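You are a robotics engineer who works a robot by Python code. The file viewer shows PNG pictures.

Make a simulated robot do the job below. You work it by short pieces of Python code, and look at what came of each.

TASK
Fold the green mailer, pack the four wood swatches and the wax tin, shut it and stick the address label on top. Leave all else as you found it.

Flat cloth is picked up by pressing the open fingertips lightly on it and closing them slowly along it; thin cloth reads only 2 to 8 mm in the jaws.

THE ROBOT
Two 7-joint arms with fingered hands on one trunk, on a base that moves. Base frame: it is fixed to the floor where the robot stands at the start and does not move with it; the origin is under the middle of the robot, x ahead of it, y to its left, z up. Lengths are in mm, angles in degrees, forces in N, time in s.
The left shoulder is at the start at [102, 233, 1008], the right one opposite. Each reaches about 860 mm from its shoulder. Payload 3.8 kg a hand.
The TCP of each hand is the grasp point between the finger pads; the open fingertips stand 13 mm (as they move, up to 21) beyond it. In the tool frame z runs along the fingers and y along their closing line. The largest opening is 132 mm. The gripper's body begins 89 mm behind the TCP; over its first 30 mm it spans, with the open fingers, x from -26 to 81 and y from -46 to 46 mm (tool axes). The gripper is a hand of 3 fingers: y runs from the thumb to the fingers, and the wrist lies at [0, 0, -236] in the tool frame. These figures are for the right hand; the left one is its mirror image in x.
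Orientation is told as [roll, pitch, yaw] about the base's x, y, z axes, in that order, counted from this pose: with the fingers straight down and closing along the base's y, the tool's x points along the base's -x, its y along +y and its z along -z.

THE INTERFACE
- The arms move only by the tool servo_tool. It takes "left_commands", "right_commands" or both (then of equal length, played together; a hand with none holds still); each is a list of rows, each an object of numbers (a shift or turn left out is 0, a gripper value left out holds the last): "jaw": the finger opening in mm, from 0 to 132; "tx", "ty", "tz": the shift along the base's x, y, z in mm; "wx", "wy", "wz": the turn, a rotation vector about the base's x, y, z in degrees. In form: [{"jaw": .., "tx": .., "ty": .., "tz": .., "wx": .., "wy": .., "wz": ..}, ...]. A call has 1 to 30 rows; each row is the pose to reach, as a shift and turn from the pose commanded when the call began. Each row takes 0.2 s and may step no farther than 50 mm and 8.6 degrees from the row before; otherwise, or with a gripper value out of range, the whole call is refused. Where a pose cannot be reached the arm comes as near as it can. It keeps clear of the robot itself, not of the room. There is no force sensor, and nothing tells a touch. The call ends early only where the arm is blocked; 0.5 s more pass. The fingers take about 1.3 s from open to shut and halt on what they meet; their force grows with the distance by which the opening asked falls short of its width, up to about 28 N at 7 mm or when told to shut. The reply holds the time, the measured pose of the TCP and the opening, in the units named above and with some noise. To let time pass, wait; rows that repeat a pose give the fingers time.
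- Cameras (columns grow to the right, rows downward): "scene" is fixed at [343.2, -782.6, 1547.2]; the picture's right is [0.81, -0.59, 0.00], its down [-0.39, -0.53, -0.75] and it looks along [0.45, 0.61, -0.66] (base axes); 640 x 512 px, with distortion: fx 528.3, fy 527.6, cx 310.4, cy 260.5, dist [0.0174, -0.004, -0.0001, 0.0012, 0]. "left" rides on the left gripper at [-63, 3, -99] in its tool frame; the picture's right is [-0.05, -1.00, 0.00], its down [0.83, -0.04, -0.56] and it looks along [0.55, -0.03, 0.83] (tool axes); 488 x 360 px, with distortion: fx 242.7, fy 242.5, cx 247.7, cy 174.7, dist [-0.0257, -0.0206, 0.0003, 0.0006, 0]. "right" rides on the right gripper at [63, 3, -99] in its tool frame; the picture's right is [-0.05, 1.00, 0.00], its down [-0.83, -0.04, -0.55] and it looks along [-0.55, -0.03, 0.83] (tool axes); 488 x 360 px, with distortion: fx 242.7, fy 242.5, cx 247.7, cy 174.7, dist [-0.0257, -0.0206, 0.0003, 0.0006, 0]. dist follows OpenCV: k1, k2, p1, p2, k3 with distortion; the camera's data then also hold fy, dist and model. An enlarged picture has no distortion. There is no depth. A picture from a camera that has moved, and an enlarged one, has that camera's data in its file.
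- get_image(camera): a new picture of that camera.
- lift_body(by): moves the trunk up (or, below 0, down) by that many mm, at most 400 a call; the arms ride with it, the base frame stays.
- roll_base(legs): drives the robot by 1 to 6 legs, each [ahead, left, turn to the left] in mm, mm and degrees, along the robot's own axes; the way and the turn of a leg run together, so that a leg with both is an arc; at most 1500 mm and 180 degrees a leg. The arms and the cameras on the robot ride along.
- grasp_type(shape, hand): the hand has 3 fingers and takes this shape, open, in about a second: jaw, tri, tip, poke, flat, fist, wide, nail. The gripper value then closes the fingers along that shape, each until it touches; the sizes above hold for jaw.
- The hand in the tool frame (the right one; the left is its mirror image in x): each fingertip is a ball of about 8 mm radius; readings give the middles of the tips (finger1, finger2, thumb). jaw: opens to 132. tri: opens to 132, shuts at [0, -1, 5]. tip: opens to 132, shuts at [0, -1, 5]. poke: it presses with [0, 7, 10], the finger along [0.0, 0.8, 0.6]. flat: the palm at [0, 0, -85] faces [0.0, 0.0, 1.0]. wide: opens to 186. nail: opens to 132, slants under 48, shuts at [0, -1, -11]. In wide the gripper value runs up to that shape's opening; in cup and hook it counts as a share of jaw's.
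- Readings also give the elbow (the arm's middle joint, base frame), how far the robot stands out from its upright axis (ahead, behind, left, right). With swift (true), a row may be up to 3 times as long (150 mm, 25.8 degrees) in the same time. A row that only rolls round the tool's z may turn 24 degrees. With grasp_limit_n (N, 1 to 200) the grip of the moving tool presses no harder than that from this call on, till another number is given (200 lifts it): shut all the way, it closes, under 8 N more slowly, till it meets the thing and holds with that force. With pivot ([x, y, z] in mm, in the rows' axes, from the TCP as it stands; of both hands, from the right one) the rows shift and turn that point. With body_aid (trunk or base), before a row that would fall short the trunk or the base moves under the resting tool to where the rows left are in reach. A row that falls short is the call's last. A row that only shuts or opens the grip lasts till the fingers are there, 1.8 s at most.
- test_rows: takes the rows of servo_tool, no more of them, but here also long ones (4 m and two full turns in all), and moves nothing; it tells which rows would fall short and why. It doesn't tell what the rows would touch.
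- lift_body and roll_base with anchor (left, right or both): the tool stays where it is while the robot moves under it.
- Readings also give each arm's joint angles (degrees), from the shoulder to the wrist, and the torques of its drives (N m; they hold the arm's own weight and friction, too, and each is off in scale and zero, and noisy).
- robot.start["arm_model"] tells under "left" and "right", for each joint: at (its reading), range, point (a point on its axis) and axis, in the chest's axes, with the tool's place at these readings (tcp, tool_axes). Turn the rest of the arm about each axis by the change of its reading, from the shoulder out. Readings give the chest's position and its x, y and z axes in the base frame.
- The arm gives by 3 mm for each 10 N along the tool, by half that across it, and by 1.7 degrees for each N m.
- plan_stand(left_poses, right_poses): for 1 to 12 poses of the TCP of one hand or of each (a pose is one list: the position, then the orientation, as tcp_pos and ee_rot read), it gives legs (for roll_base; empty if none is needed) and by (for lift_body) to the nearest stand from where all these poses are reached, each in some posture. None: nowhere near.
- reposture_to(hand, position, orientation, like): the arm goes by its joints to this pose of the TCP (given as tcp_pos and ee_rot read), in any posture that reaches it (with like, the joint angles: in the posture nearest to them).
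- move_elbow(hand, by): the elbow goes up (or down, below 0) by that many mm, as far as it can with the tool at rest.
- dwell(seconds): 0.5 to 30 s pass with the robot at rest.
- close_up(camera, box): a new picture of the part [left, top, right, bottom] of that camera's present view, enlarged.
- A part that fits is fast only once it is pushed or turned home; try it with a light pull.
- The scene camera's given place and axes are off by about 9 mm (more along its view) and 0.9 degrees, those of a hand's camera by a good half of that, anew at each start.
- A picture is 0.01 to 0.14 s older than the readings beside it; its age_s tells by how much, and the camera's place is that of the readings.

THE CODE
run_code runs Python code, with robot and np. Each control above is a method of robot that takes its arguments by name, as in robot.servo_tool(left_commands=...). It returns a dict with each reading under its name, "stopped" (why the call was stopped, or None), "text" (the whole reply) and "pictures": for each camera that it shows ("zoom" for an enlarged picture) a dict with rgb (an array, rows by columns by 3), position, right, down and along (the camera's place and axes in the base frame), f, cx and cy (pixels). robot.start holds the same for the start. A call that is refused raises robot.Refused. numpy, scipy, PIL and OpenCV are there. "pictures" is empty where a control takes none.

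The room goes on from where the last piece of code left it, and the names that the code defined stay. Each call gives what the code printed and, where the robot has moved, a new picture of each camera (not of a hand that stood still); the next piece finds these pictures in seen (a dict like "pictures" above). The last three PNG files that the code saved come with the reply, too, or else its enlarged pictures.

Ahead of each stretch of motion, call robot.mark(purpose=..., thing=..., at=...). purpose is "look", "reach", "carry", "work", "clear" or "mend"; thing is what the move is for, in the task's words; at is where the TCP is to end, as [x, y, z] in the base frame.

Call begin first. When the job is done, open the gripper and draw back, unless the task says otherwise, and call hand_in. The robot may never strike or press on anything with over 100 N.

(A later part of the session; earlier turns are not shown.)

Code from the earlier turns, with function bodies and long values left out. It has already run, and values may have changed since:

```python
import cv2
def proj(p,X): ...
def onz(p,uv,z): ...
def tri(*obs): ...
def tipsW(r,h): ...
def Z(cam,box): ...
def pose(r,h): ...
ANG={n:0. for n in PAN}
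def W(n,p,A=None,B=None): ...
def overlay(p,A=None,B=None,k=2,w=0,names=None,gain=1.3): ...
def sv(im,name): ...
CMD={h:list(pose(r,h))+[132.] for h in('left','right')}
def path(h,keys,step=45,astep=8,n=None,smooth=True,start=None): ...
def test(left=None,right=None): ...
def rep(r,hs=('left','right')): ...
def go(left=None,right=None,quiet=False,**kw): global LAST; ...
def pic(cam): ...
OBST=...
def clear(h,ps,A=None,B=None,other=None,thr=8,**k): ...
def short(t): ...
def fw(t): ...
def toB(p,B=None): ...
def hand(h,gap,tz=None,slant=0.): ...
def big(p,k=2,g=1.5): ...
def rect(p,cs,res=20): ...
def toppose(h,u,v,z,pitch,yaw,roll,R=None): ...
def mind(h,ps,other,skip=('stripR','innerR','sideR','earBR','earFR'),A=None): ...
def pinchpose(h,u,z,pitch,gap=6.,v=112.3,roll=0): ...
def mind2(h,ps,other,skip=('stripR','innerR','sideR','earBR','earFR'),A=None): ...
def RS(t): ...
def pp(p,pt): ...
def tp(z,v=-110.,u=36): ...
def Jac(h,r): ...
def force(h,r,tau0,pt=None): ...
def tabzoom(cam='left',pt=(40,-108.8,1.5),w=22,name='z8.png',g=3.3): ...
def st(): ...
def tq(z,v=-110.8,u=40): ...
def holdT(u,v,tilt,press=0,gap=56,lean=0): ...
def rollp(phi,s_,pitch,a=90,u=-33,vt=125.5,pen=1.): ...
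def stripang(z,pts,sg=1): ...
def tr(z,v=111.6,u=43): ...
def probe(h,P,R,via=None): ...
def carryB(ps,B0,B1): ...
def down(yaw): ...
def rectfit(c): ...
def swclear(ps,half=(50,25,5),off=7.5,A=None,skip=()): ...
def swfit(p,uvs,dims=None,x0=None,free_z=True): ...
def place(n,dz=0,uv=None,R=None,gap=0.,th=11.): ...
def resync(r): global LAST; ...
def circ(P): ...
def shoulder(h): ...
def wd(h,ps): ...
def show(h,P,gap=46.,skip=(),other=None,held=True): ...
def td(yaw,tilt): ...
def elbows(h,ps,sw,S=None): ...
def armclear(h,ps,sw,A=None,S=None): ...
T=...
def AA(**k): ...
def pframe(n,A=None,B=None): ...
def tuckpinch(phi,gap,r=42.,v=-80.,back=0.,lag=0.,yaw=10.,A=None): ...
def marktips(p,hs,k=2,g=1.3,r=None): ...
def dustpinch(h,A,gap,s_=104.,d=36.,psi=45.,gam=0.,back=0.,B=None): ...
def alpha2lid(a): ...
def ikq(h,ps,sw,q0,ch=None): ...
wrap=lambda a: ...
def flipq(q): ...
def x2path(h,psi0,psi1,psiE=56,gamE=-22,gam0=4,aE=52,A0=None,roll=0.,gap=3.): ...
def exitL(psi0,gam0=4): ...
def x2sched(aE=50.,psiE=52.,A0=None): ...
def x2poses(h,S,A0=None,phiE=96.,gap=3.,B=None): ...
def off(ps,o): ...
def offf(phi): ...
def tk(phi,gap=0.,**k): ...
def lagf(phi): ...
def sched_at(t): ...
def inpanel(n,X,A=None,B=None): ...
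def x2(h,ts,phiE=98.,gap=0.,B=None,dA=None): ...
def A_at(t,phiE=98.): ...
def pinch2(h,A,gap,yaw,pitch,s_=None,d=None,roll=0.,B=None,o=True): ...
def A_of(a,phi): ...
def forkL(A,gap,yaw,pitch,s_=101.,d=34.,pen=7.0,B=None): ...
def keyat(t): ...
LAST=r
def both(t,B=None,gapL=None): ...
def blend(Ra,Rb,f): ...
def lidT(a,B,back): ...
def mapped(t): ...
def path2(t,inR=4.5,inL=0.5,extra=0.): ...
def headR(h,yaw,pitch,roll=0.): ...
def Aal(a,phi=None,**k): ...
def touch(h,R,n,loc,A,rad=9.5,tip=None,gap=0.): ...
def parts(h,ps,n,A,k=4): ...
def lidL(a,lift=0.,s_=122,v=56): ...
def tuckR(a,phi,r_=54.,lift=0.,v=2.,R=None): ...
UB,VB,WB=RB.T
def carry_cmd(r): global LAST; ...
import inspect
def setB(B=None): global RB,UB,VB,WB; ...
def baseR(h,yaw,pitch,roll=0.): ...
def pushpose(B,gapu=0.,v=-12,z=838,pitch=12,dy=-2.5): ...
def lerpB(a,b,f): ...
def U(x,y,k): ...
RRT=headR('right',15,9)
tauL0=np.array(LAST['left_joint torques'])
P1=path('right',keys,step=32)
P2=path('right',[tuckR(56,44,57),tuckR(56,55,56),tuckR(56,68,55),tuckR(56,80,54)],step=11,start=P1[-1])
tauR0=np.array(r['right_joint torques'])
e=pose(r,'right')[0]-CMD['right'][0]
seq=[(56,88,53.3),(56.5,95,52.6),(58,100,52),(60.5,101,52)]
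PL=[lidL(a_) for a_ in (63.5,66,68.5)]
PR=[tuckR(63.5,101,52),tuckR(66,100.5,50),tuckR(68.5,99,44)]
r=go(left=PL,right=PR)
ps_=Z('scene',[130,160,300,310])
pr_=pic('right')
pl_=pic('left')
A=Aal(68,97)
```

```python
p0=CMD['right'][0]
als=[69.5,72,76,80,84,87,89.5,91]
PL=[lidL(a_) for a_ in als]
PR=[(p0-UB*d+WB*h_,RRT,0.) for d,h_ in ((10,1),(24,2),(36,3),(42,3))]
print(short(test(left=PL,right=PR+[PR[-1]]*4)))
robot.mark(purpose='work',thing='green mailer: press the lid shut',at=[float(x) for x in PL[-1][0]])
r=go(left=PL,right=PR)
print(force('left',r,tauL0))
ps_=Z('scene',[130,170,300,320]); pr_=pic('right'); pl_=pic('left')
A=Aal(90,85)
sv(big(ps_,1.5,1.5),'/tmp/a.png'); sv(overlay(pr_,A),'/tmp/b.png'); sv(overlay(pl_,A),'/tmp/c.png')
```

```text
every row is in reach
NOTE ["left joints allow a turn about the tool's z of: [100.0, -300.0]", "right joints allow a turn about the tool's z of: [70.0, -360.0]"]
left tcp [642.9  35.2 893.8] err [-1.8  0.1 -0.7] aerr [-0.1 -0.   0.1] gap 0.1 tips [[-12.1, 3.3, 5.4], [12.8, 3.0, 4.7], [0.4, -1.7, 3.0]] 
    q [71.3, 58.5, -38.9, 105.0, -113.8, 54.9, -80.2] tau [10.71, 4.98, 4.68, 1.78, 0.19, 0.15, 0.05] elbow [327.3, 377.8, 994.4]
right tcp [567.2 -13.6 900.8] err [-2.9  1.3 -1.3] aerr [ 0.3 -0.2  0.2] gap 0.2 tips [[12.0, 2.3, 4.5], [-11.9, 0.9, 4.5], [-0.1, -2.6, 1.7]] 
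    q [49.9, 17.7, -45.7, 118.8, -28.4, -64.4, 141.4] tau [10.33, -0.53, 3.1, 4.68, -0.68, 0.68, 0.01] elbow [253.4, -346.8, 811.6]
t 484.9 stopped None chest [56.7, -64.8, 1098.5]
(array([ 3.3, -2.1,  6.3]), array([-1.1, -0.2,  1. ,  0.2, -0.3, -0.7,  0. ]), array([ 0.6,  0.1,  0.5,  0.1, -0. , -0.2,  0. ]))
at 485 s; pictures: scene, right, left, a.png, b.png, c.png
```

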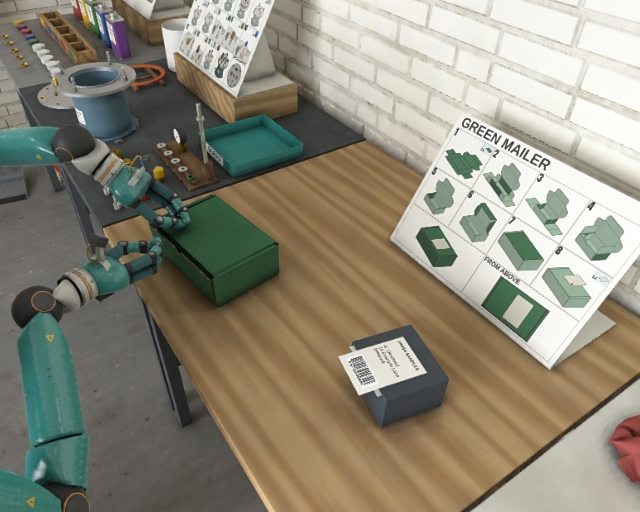

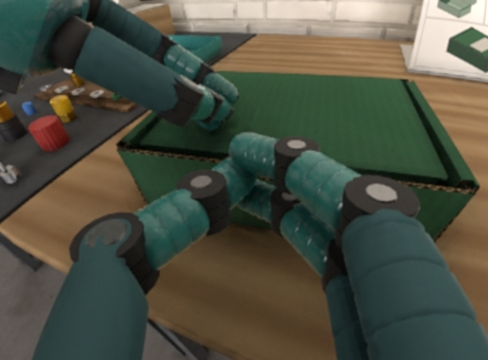

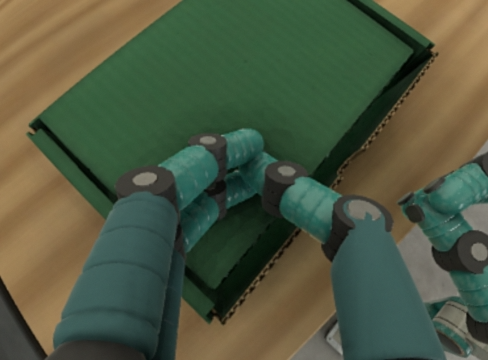

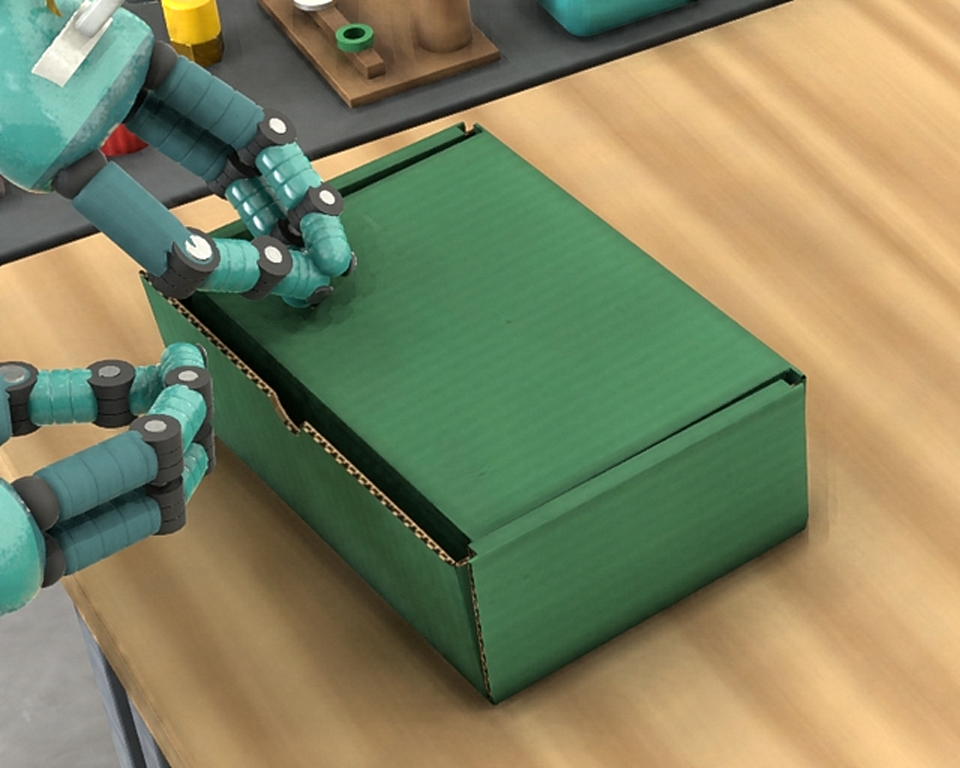

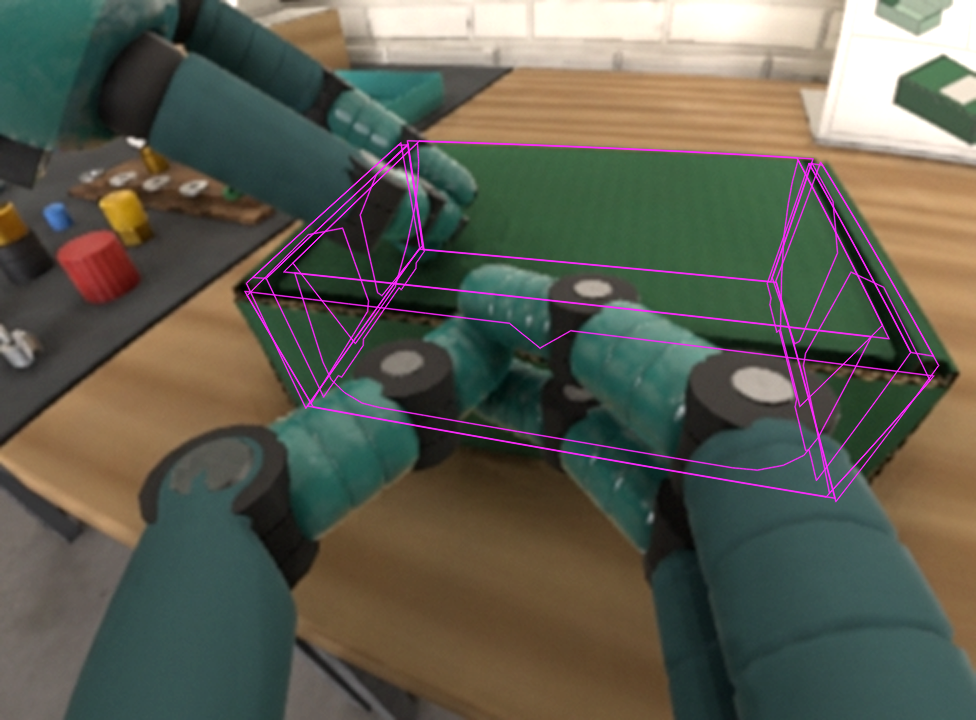

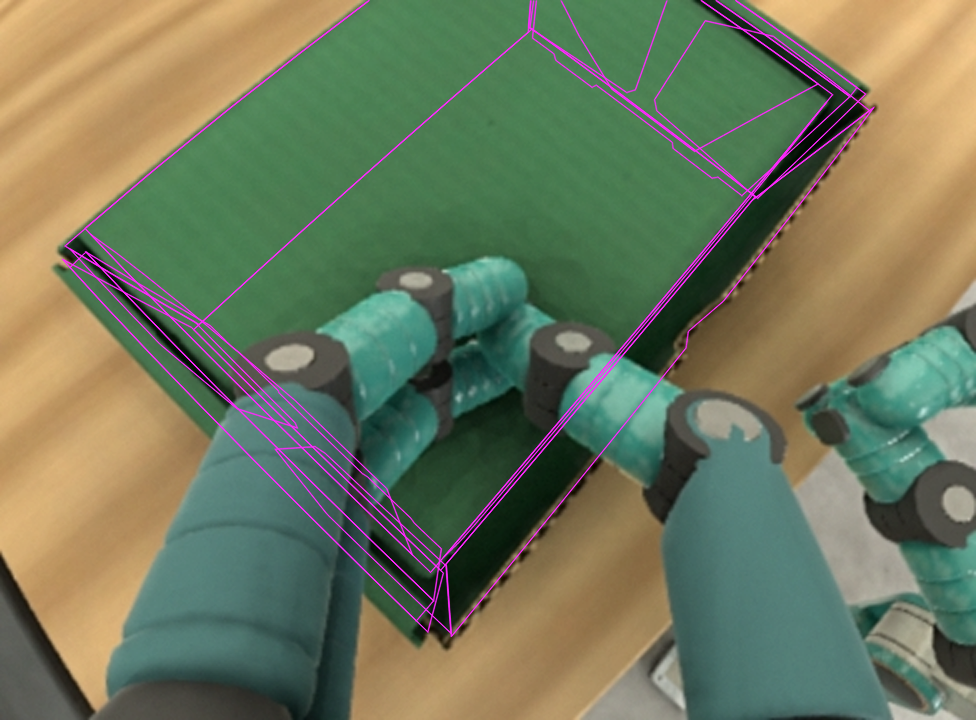

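```python
q0=CMD['left']
PL=[off(q0,-WB*2.5),off(q0,-WB*2.5)]
robot.mark(purpose='work',thing='green mailer: press the lid home',at=[float(x) for x in PL[-1][0]])
r=go(left=PL); print(force('left',r,tauL0))
PL=[off(q0,WB*d) for d in (3,10,22,35)]
robot.mark(purpose='clear',thing='green mailer',at=[float(x) for x in PL[-1][0]])
r=go(left=PL); print(force('left',r,tauL0))
ps_=Z('scene',[130,170,300,320]); pr_=pic('right'); pl_=pic('left')
A=Aal(90,85)
sv(big(ps_,1.5,1.5),'/tmp/a.png'); sv(overlay(ps_,A,k=1.5),'/tmp/b.png'); sv(overlay(pl_,A),'/tmp/c.png')
```

```text
NOTE ["left joints allow a turn about the tool's z of: [100.0, -300.0]"]
left tcp [643.1  35.2 893.6] err [-1.6  0.1  1.6] aerr [-0.2 -0.3  0.2] gap 0.1 tips [[-12.1, 3.3, 5.4], [12.8, 3.0, 4.7], [0.4, -1.7, 3.0]] 
    q [71.2, 58.5, -38.9, 105.0, -114.0, 54.6, -80.2] tau [8.5, 4.79, 1.74, 1.44, 0.55, 0.88, -0.04] elbow [325.0, 381.6, 992.7]
t 486.0 stopped None chest [56.5, -64.8, 1098.5]
(array([ 4.3, -2.1, 10.8]), array([-0.6,  0. ,  0.4,  0.2, -0.2, -0.8, -0.1]), array([ 0.6,  0.1,  0.5,  0.1, -0. , -0.2,  0. ]))
NOTE ["left joints allow a turn about the tool's z of: [100.0, -300.0]"]
left tcp [643.7  35.8 925.6] err [-1.   0.7 -3.9] aerr [-0.   0.2  0.1] gap 0.1 tips [[-12.1, 3.3, 5.4], [12.8, 3.0, 4.7], [0.3, -2.4, 2.9]] 
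    q [74.5, 59.7, -37.6, 105.7, -110.9, 58.2, -79.4] tau [14.27, 6.28, 7.67, 0.87, -0.11, -0.67, -0.04] elbow [334.4, 383.2, 1010.6]
t 487.3 stopped None chest [57.1, -64.8, 1098.4]
(array([-0.9, -2.6,  1.3]), array([-0.8, -0.2,  0.9, -0.1,  0.3, -0.4, -0.1]), array([ 0.6,  0.1,  0.5,  0.1, -0. , -0.2,  0. ]))
at 488 s; pictures: scene, left, a.png, b.png, c.png
```

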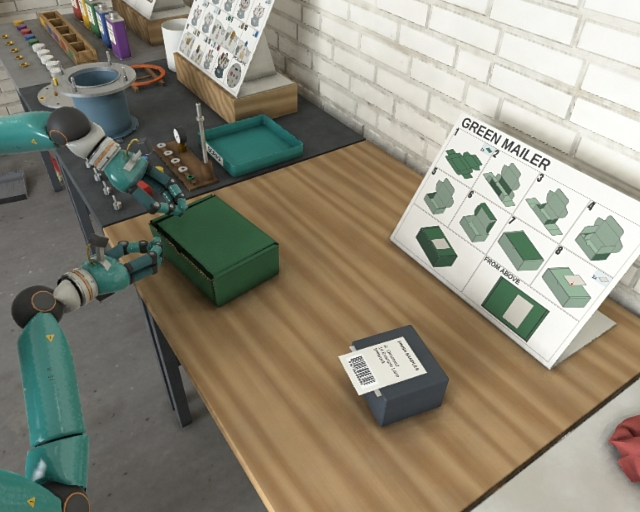

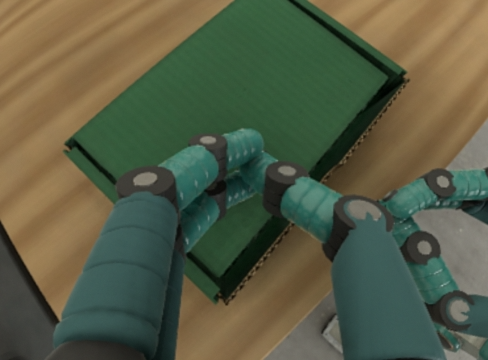

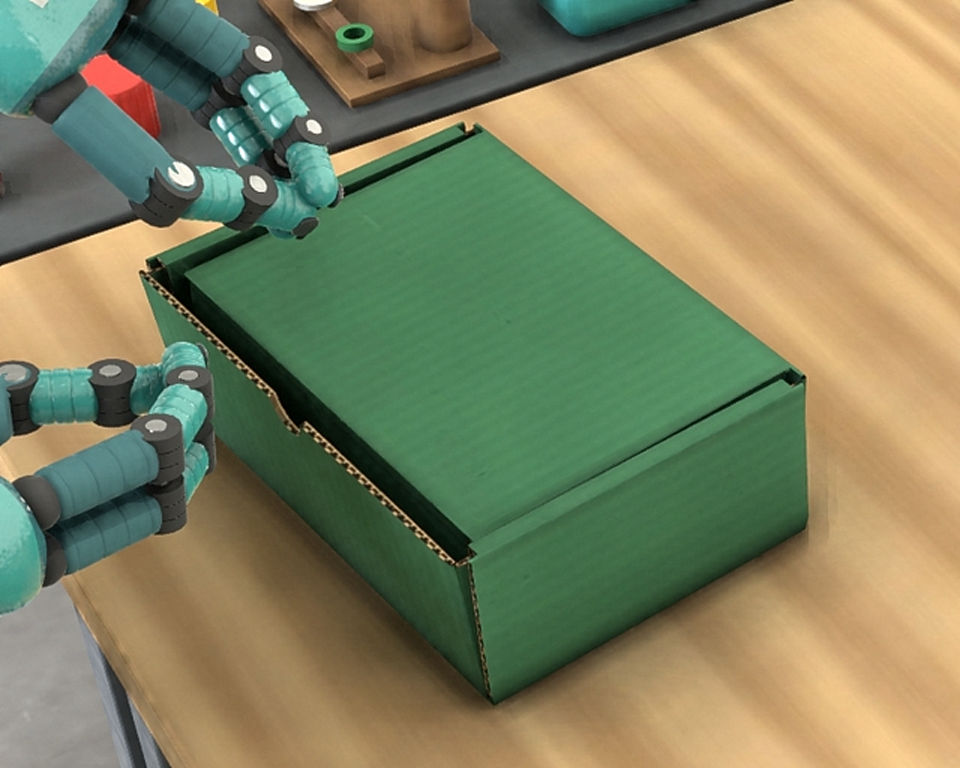

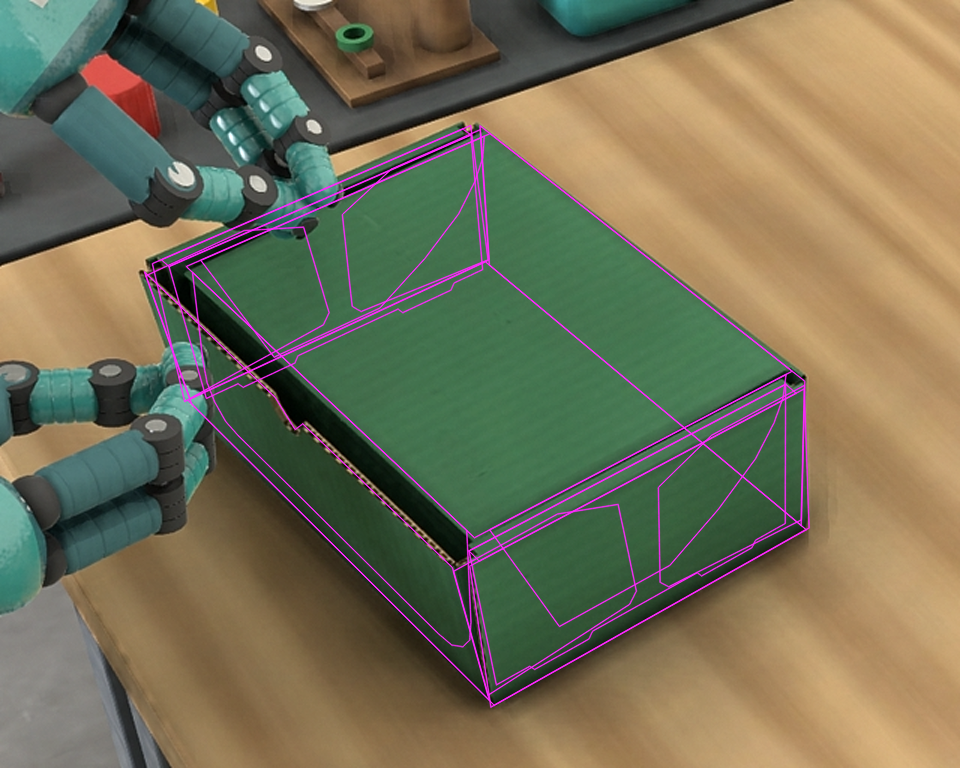

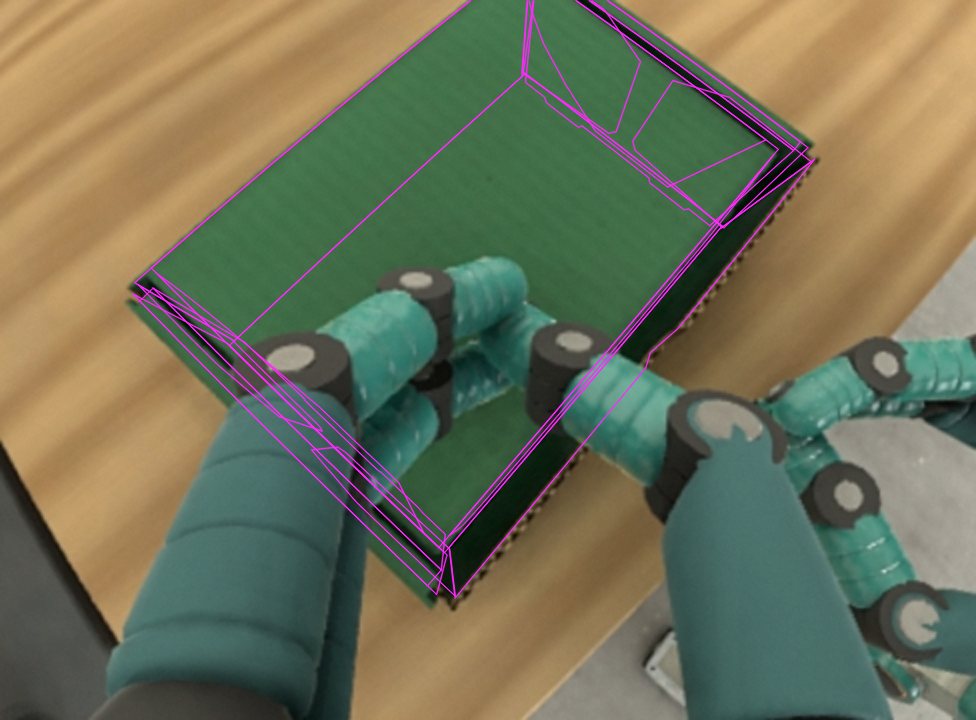

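```python
ANG.update(Aal(91,84))
z1=Z('scene',[470,250,610,362]); z2=Z('scene',[330,315,460,419]); z3=Z('scene',[400,200,500,280])
sv(big(z1,1.5,1.0),'/tmp/a.png'); sv(big(z2,1.5,1.0),'/tmp/b.png'); sv(big(z3,1.5,1.0),'/tmp/c.png')
print(OBST)
```

```text
{'disp': ((770.4, -465.3, 838), (55, 60, 40), -16), 'label': ((740, -454.6, 878), (57.5, 38.5, 1), -16), 'rod': ((825, 270, 905), (12, 12, 105), 0), 'redcap': ((669, 306, 820), (25, 25, 22), 0), 'table': ((920, -112, 784.4), (400, 900, 15), -3.15)}
at 490 s; pictures: a.png, b.png, c.png
```

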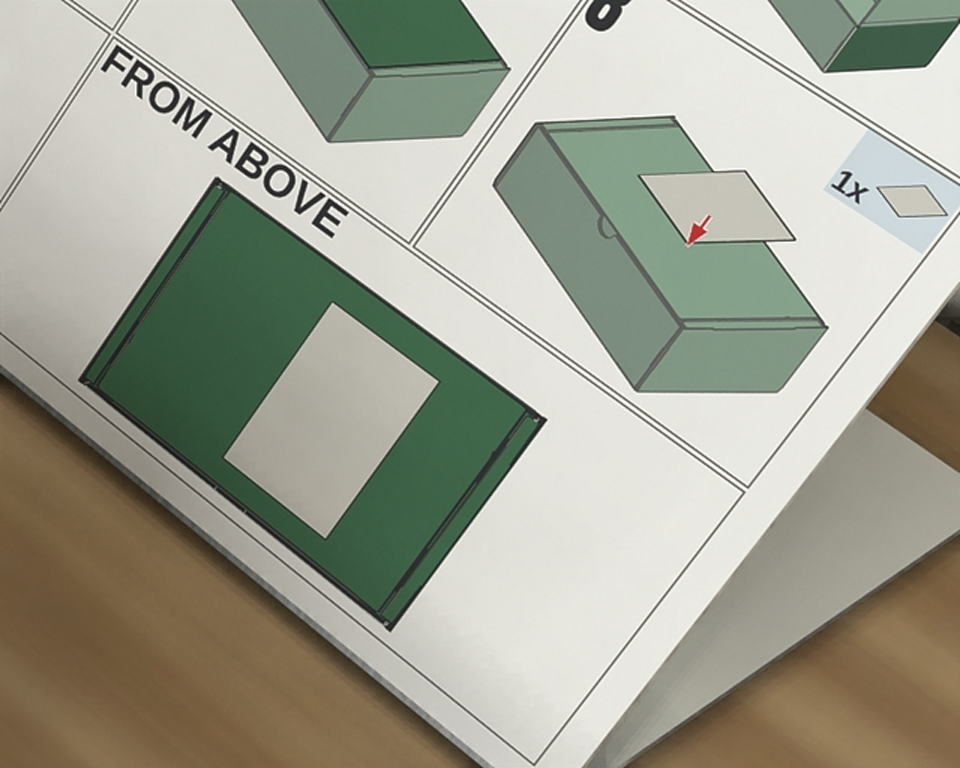

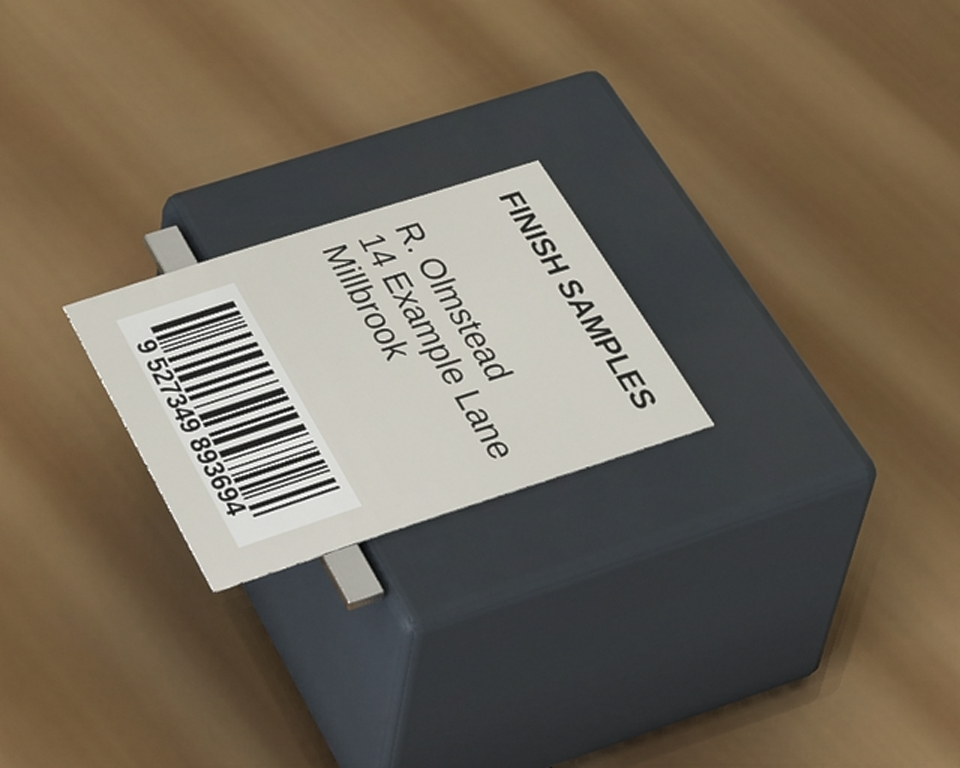

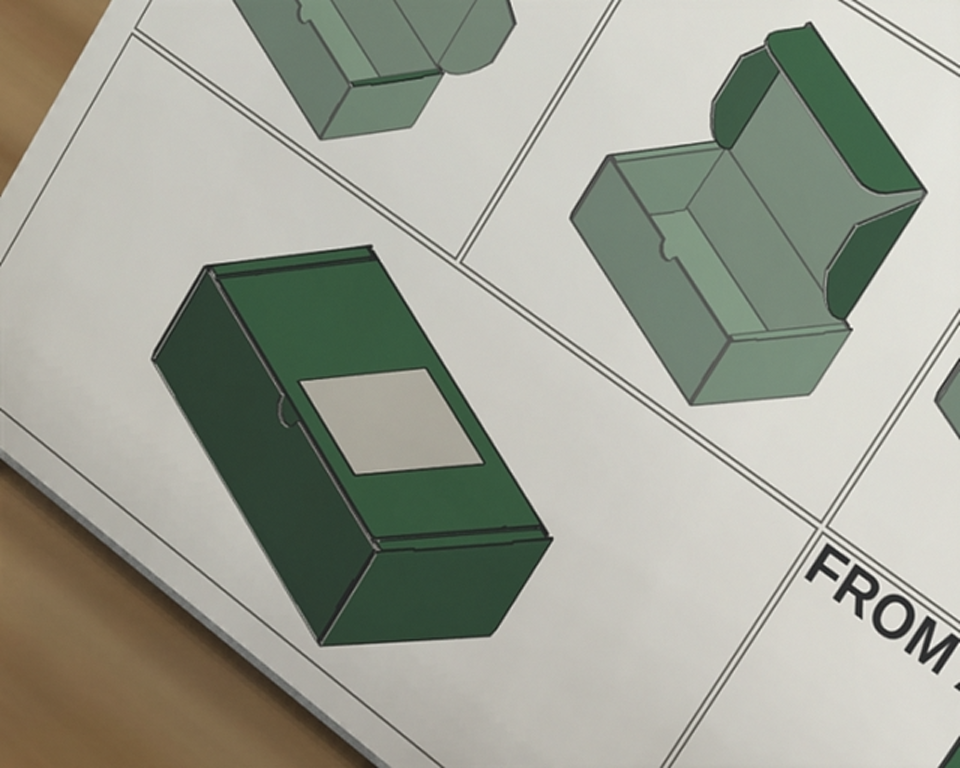

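```python
src=np.float32([[218,179],[545,420],[391,629],[80,381]]); dst=np.float32([[75.5,117.5],[75.5,-117.5],[-75.5,-117.5],[-75.5,117.5]])
H=cv2.getPerspectiveTransform(src,dst)
L=cv2.perspectiveTransform(np.float32([[[332,302],[439,382],[327,539],[224,458]]]),H)[0]; print(L,L.mean(0))
z2=Z('scene',[330,315,460,419])
lab=[U(215,591,1.5),U(63,307,1.5),U(539,160,1.5),U(714,424,1.5)]
for z in (876,878,880):
    X=np.array([onz(z2,uv,z) for uv in lab]).reshape(4,3); print(z,np.round(X,1).tolist(),[round(float(np.linalg.norm(X[i]-X[(i+1)%4])),1) for i in range(4)])
bar=[U(348,602,1.5),U(383,594,1.5),U(145,233,1.5),U(177,225,1.5)]
print(np.round([onz(z2,uv,877) for uv in bar],1))
print(CMD, LAST['right_joint angles'], shoulder('right'), shoulder('left'))
```

```text
[[ 57.   19.1]
 [ 56.8 -57.7]
 [-57.1 -58.3]
 [-57.3  18.2]] [ -0.2 -19.7]
876 [[675.3, -475.4, 876.0], [695.8, -402.2, 876.0], [806.8, -433.3, 876.0], [785.9, -506.4, 876.0]] [76.0, 115.4, 76.0, 114.9]
878 [[674.2, -476.3, 878.0], [694.7, -403.4, 878.0], [805.4, -434.4, 878.0], [784.5, -507.3, 878.0]] [75.8, 115.0, 75.8, 114.6]
880 [[673.2, -477.2, 880.0], [693.6, -404.5, 880.0], [804.0, -435.5, 880.0], [783.2, -508.1, 880.0]] [75.5, 114.7, 75.6, 114.2]
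[[ 694.5 -493.6  877. ]
 [ 701.4 -496.4  877. ]
 [ 722.3 -397.8  877. ]
 [ 729.4 -400.2  877. ]]
{'left': [array([644.7,  35.1, 929.5]), array([[-0.5,  0.7,  0.5],
       [ 0.5,  0.7, -0.5],
       [-0.7,  0. , -0.7]]), 0.0], 'right': [array([570.1, -14.9, 902.1]), array([[ 0.1,  0.3,  0.9],
       [ 0.1, -0.9,  0.3],
       [ 1. ,  0. , -0.2]]), 0.0]} [50.0, 17.7, -45.7, 118.9, -28.4, -64.5, 141.3] [  92.4 -305.6 1090.2] [  99.1  173.7 1095.2]
at 492 s; pictures: 1003_zoom.png
```

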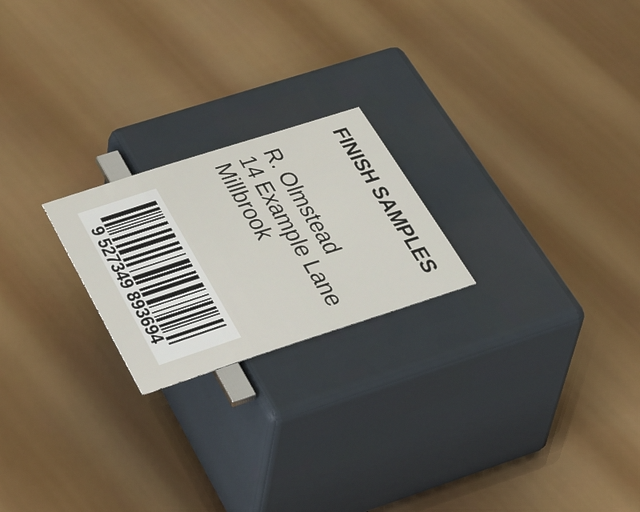

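```python
LY=-15.7; LD=np.array([np.cos(np.radians(LY)),np.sin(np.radians(LY)),0]); LS=np.array([-LD[1],LD[0],0]); EZ=np.array([0,0,1.])
LE=np.array([684.5,-439.8,878.])   # middle of the near edge
RG=baseR('right',LY,0,-90); print(np.round(RG,2))
def labpose(depth,dz=0.,jaw=26.,R=None):
    R=RG if R is None else R
    return (LE+LD*depth+EZ*dz-R[:,2]*4.5,R,jaw)
pre=labpose(-38,8)
Rr0=CMD['right'][1]
keys=[(np.array([566,-150,910.]),blend(Rr0,RG,.36),10.),(np.array([580,-300,905.]),blend(Rr0,RG,.74),20.),(np.array([612,-405,892.]),RG,26.),pre]
PRa=path('right',keys,step=45,astep=8.2)
for q in PRa: print(np.round(q[0]),round(q[2]),clear('right',q,thr=30,other=CMD['left']),round(wd('right',q)))
print(short(test(right=PRa)))
g=labpose(10); print(clear('right',g,thr=30))
Hs,nm=hand('right',1.)
for n_,x in zip(nm,Hs): 
    if n_.startswith('th') or n_.startswith('cam') or n_.startswith('f1'): print(n_,np.round(x,1))
```

```text
[[ 0.3  0.   1. ]
 [ 1.  -0.  -0.3]
 [ 0.   1.   0. ]]
[568. -45. 905.] 2 [] 350
[567. -76. 907.] 5 [] 334
[ 566. -108.  909.] 7 [] 321
[ 566. -139.  910.] 9 [] 310
[ 566. -171.  910.] 11 [] 302
[ 568. -204.  909.] 14 [] 297
[ 572. -236.  908.] 16 [] 296
[ 576. -269.  907.] 18 [] 297
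[ 580. -303.  905.] 20 [] 303
[ 587. -337.  902.] 22 [] 313
[ 597. -372.  897.] 24 [] 330
[ 611. -403.  892.] 26 [('label', 'thtip', 67.4)] 353
[ 644. -428.  886.] 26 [('disp', 'thtip', 63.6), ('label', 'thtip', 30.8)] 387
every row is in reach
[('disp', 'thtip', 15.6), ('label', 'f1.1', 10.5), ('table', 'th.7', 24.3)]
f1tip [12.   8.5  5.   8.5]
f1.1 [12.   8.5 -2.7  9.5]
f1.2 [ 12.    8.5 -10.3   9.5]
f1.3 [ 12.    8.5 -18.    9.5]
f1.4 [ 12.   14.5 -23.6  10. ]
f1.5 [ 12.   20.5 -29.3  10. ]
f1.6 [ 12.   26.6 -34.9  10. ]
f1.7 [ 12.   32.6 -40.6  10. ]
f1.8 [ 12.   33.1 -50.2  10.5]
f1.9 [ 12.   33.6 -59.9  10.5]
f1.10 [ 12.   34.  -69.6  10.5]
f1.11 [ 12.   34.5 -79.3  10.5]
f1.12 [ 12.   35.  -89.   10.5]
thtip [ 0.  -8.5  5.   8.5]
th.1 [ 0.  -8.5 -2.7  9.5]
th.2 [  0.   -8.5 -10.3   9.5]
th.3 [  0.   -8.5 -18.    9.5]
th.4 [  0.  -14.5 -23.6  10. ]
th.5 [  0.  -20.5 -29.3  10. ]
th.6 [  0.  -26.6 -34.9  10. ]
th.7 [  0.  -32.6 -40.6  10. ]
th.8 [  0.  -33.1 -50.2  10.5]
th.9 [  0.  -33.6 -59.9  10.5]
th.10 [  0.  -34.  -69.6  10.5]
th.11 [  0.  -34.5 -79.3  10.5]
th.12 [  0.  -35.  -89.   10.5]
cam [  68.    3. -107.   17.]
cam [  45.    3. -112.    9.]
at 494 s; pictures: scene
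```

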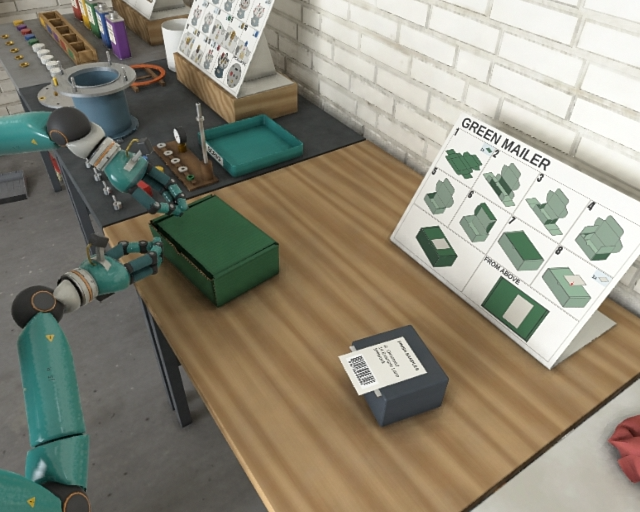

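```python
hov=lidL(91,lift=58,s_=30,v=0)
PLh=path('left',[hov],n=len(PRa))
print(np.round(hov[0]),round(wd('left',hov)),short(test(left=PLh,right=PRa)))
print([clear('left',q,thr=20,other=q2) for q,q2 in zip(PLh,PRa)])
robot.mark(purpose='reach',thing='address label',at=[float(x) for x in pre[0]])
r=go(left=PLh,right=PRa)
ps_=Z('scene',[290,315,430,427]); pr_=pic('right')
def labcorn(E=None,D=None,S=None):
    E=LE if E is None else E; D=LD if D is None else D; S=LS if S is None else S
    return np.array([E-S*38,E+S*38,E+S*38+D*115,E-S*38+D*115])
def drawpoly(im,p,X,k,col=(0,255,255)):
    X=np.vstack([np.linspace(X[i],X[(i+1)%len(X)],8) for i in range(len(X))]); q=(proj(p,X)+.5)*k-.5
    cv2.polylines(im,[(q*8).astype(np.int32)],True,col,1,cv2.LINE_AA,3); return im
sv(drawpoly(marktips(ps_,['right'],k=1.5,g=1.1),ps_,labcorn(),1.5),'/tmp/a.png'); sv(drawpoly(marktips(pr_,['right'],k=2,g=1.1),pr_,labcorn(),2),'/tmp/b.png')
```

```text
[739. -14. 954.] 522 every row is in reach
[[], [], [], [], [], [], [], [], [], [], [], [], []]
NOTE ["left joints allow a turn about the tool's z of: [80.0, -300.0]", "right joints allow a turn about the tool's z of: [210.0, -320.0]"]
left tcp [739.2 -13.1 951.1] err [-0.2  1.2 -3. ] aerr [-0.2  0.   0. ] gap 0.1 tips [[-12.1, 3.3, 5.4], [12.8, 3.0, 4.7], [0.3, -2.7, 3.0]] 
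    q [88.9, 45.2, -41.7, 78.7, -108.4, 59.4, -90.8] tau [17.14, 5.86, 6.99, 2.68, -0.14, -0.79, 0.07] elbow [394.8, 297.9, 1030.0]
right tcp [ 643.1 -428.9  887. ] err [-0.5 -0.6  1. ] aerr [-0.2 -0.2  0.2] gap 25.4 tips [[11.5, 20.7, 5.5], [-11.7, 19.9, 5.1], [0.1, -21.4, 3.3]] 
    q [46.7, 70.1, -47.9, 114.3, -34.2, -69.3, 105.0] tau [9.45, 10.36, 6.22, 2.8, -0.75, -0.24, -0.04] elbow [223.3, -577.1, 974.2]
t 498.8 stopped None chest [57.0, -64.8, 1098.5]
at 499 s; pictures: scene, right, left, a.png, b.png
```

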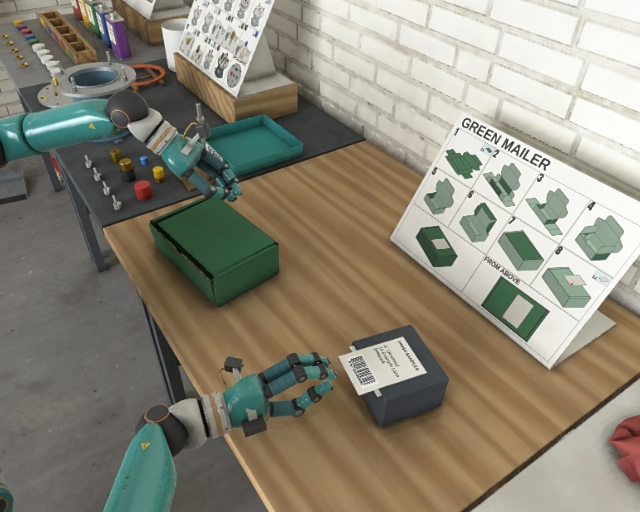

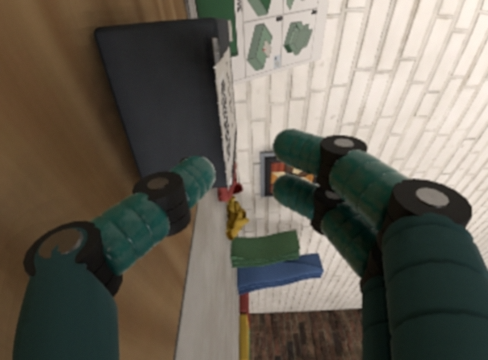

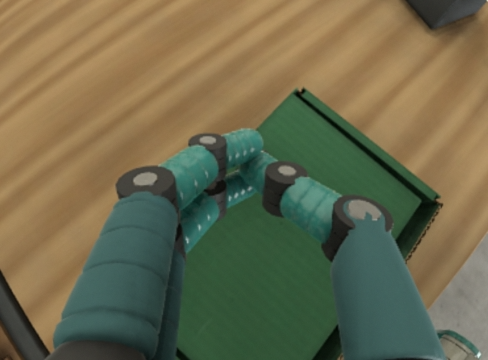

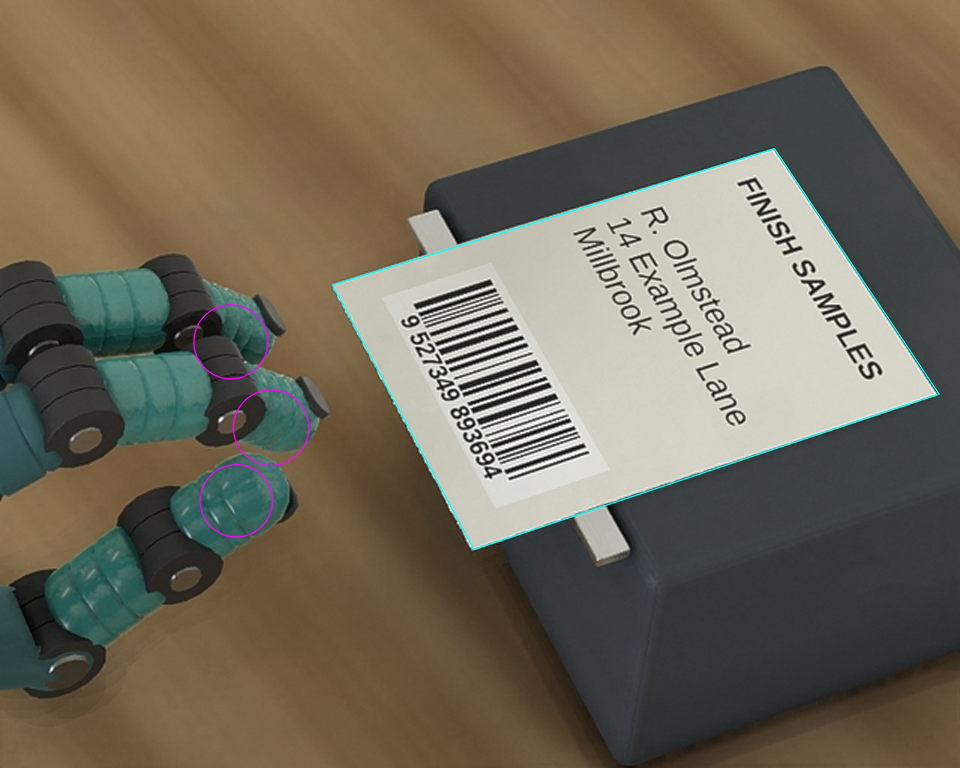

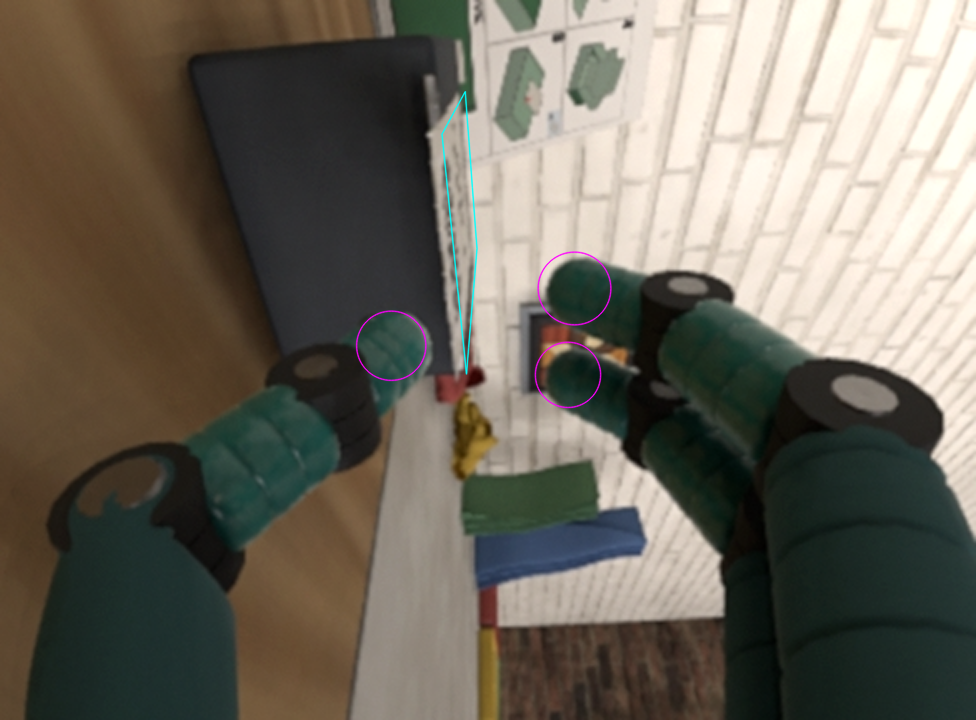

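```python
zr=Z('right',[160,20,320,200])
print(zr['rgb'].shape)
kk=2
im=drawpoly(marktips(zr,['right'],k=kk,g=1.3),zr,labcorn(),kk)
sv(im,'/tmp/a.png'); sv(big(zr,kk,1.3),'/tmp/b.png')
```

```text
(360, 488, 3)
at 501 s; pictures: a.png, b.png
```

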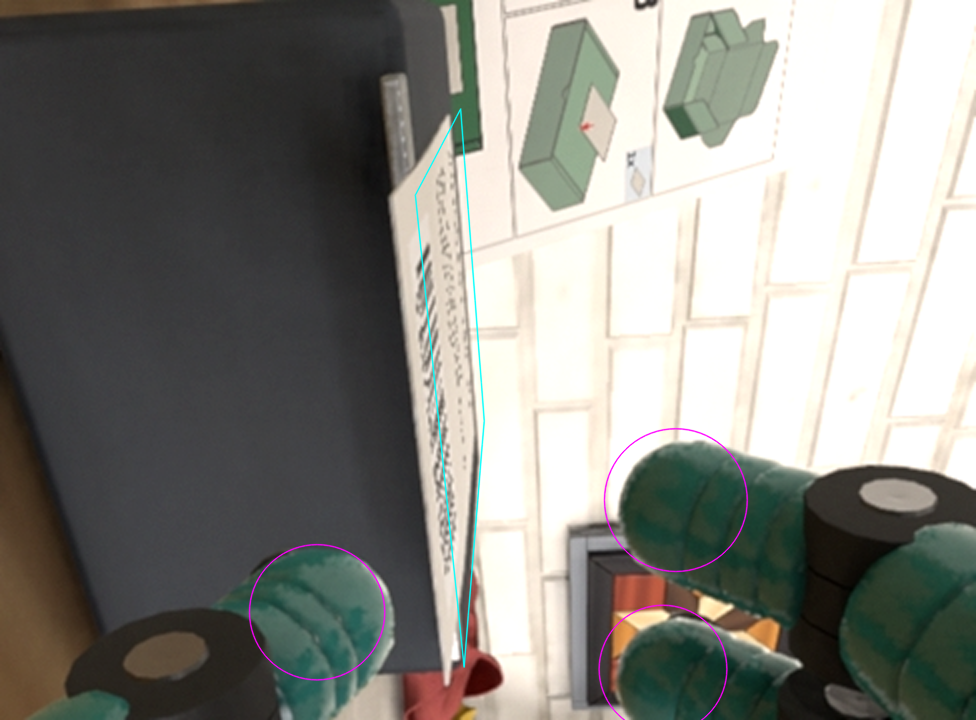

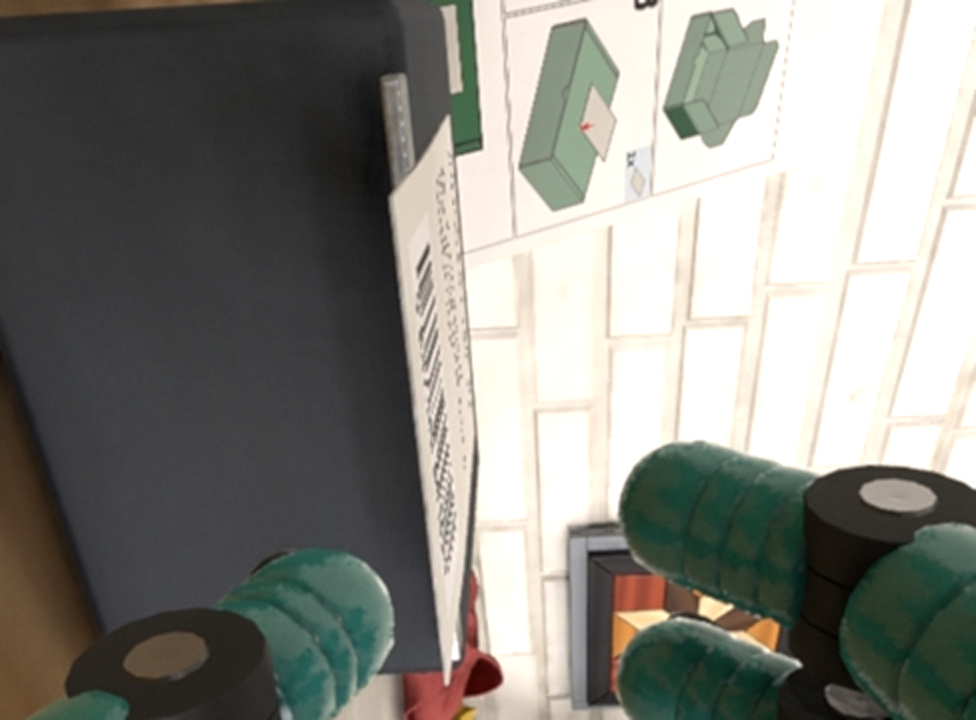

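```python
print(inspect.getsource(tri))
for nm_,a_,b_ in (('NL',(390,196),(333,285)),('NR',(448,687),(472,549)),('FL',(447,116),(774,149)),('FR',(474,430),(938,394))):
    try: print(nm_,tri([(zr,U(*a_,2)),(ps_,U(*b_,1.5))]))
    except Exception as e: print(nm_,tri(zr,U(*a_,2),ps_,U(*b_,1.5)))
T=tipsW(LAST,'right'); print(T)
for i,(a_,b_) in enumerate((((686,508),(243,333)),((676,680),(283,418)),((330,614),(252,492)))):
    try: print(i,tri([(zr,U(*a_,2)),(ps_,U(*b_,1.5))]))
    except Exception as e: print(i,tri(zr,U(*a_,2),ps_,U(*b_,1.5)))
```

```text
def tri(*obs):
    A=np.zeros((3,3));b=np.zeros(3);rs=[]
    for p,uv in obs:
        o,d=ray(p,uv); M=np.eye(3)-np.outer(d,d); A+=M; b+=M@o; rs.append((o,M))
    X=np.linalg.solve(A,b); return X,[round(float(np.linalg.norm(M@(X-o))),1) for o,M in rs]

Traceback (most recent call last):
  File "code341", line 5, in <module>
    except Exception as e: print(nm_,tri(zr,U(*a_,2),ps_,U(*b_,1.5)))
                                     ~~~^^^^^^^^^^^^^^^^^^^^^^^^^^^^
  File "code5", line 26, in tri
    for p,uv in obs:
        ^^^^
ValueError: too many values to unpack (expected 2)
at 501 s; pictures: none, as the robot has not moved
```

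```python
C={}
for nm_,a_,b_ in (('NL',(390,196),(333,285)),('NR',(448,687),(472,549)),('FL',(447,116),(774,149)),('FR',(474,430),(938,394))):
    X,res=tri((zr,U(*a_,2)),(ps_,U(*b_,1.5))); C[nm_]=X; print(nm_,X,res)
T=tipsW(LAST,'right'); print(T)
for i,(a_,b_) in enumerate((((686,508),(243,333)),((676,680),(283,418)),((330,614),(252,492)))):
    X,res=tri((zr,U(*a_,2)),(ps_,U(*b_,1.5))); print(i,X-T[i],res)
```

```text
NL [ 695.7 -402.8  875.2] [0.9, 0.9]
NR [ 672.6 -477.   876.4] [2.2, 2.2]
FL [ 805.9 -434.7  875.7] [1.4, 1.4]
FR [ 784.3 -508.3  876.2] [1.8, 1.8]
[[ 651.4 -419.2  907.7]
 [ 644.8 -441.5  906.9]
 [ 646.4 -429.7  865.6]]
0 [ 1.8 -2.   2.1] [0.9, 0.9]
1 [ 1.2 -2.3  2.7] [1.3, 1.3]
2 [ 2.5 -2.   1.5] [1.1, 1.1]
at 501 s; pictures: none, as the robot has not moved
```

```python
LE=np.array([682.8,-438.2,873.8]); OBST['label']=((738.2,-453.8,874),(57.5,38.5,1),-15.7)
PR=[labpose(-27,5,26),labpose(-14,0.5,22),labpose(-1,0,18),labpose(10,0,16)]
print(short(test(right=PR)))
robot.mark(purpose='reach',thing='address label',at=[float(x) for x in PR[-1][0]])
r=go(right=PR)
tauR0=np.array(r['right_joint torques'])
zr=Z('right',[160,60,340,240]); ps_=Z('scene',[290,315,430,427])
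sv(big(zr,2,1.3),'/tmp/a.png'); sv(big(ps_,1.5,1.1),'/tmp/b.png')
```

```text
every row is in reach
NOTE ["right joints allow a turn about the tool's z of: [250.0, -330.0]"]
right tcp [ 687.7 -438.8  874.5] err [-0.4  0.9  0.7] aerr [-0.1 -0.2  0.2] gap 16.7 tips [[12.0, 15.9, 3.0], [-12.5, 15.7, 4.6], [-0.4, -14.4, 2.6]] 
    q [51.1, 66.1, -48.9, 103.2, -34.6, -62.7, 106.7] tau [10.17, 10.4, 6.0, 2.56, -0.7, -0.23, 0.0] elbow [246.9, -562.7, 965.0]
t 504.2 stopped None chest [56.9, -64.8, 1098.9]
at 504 s; pictures: scene, right, a.png, b.png
```

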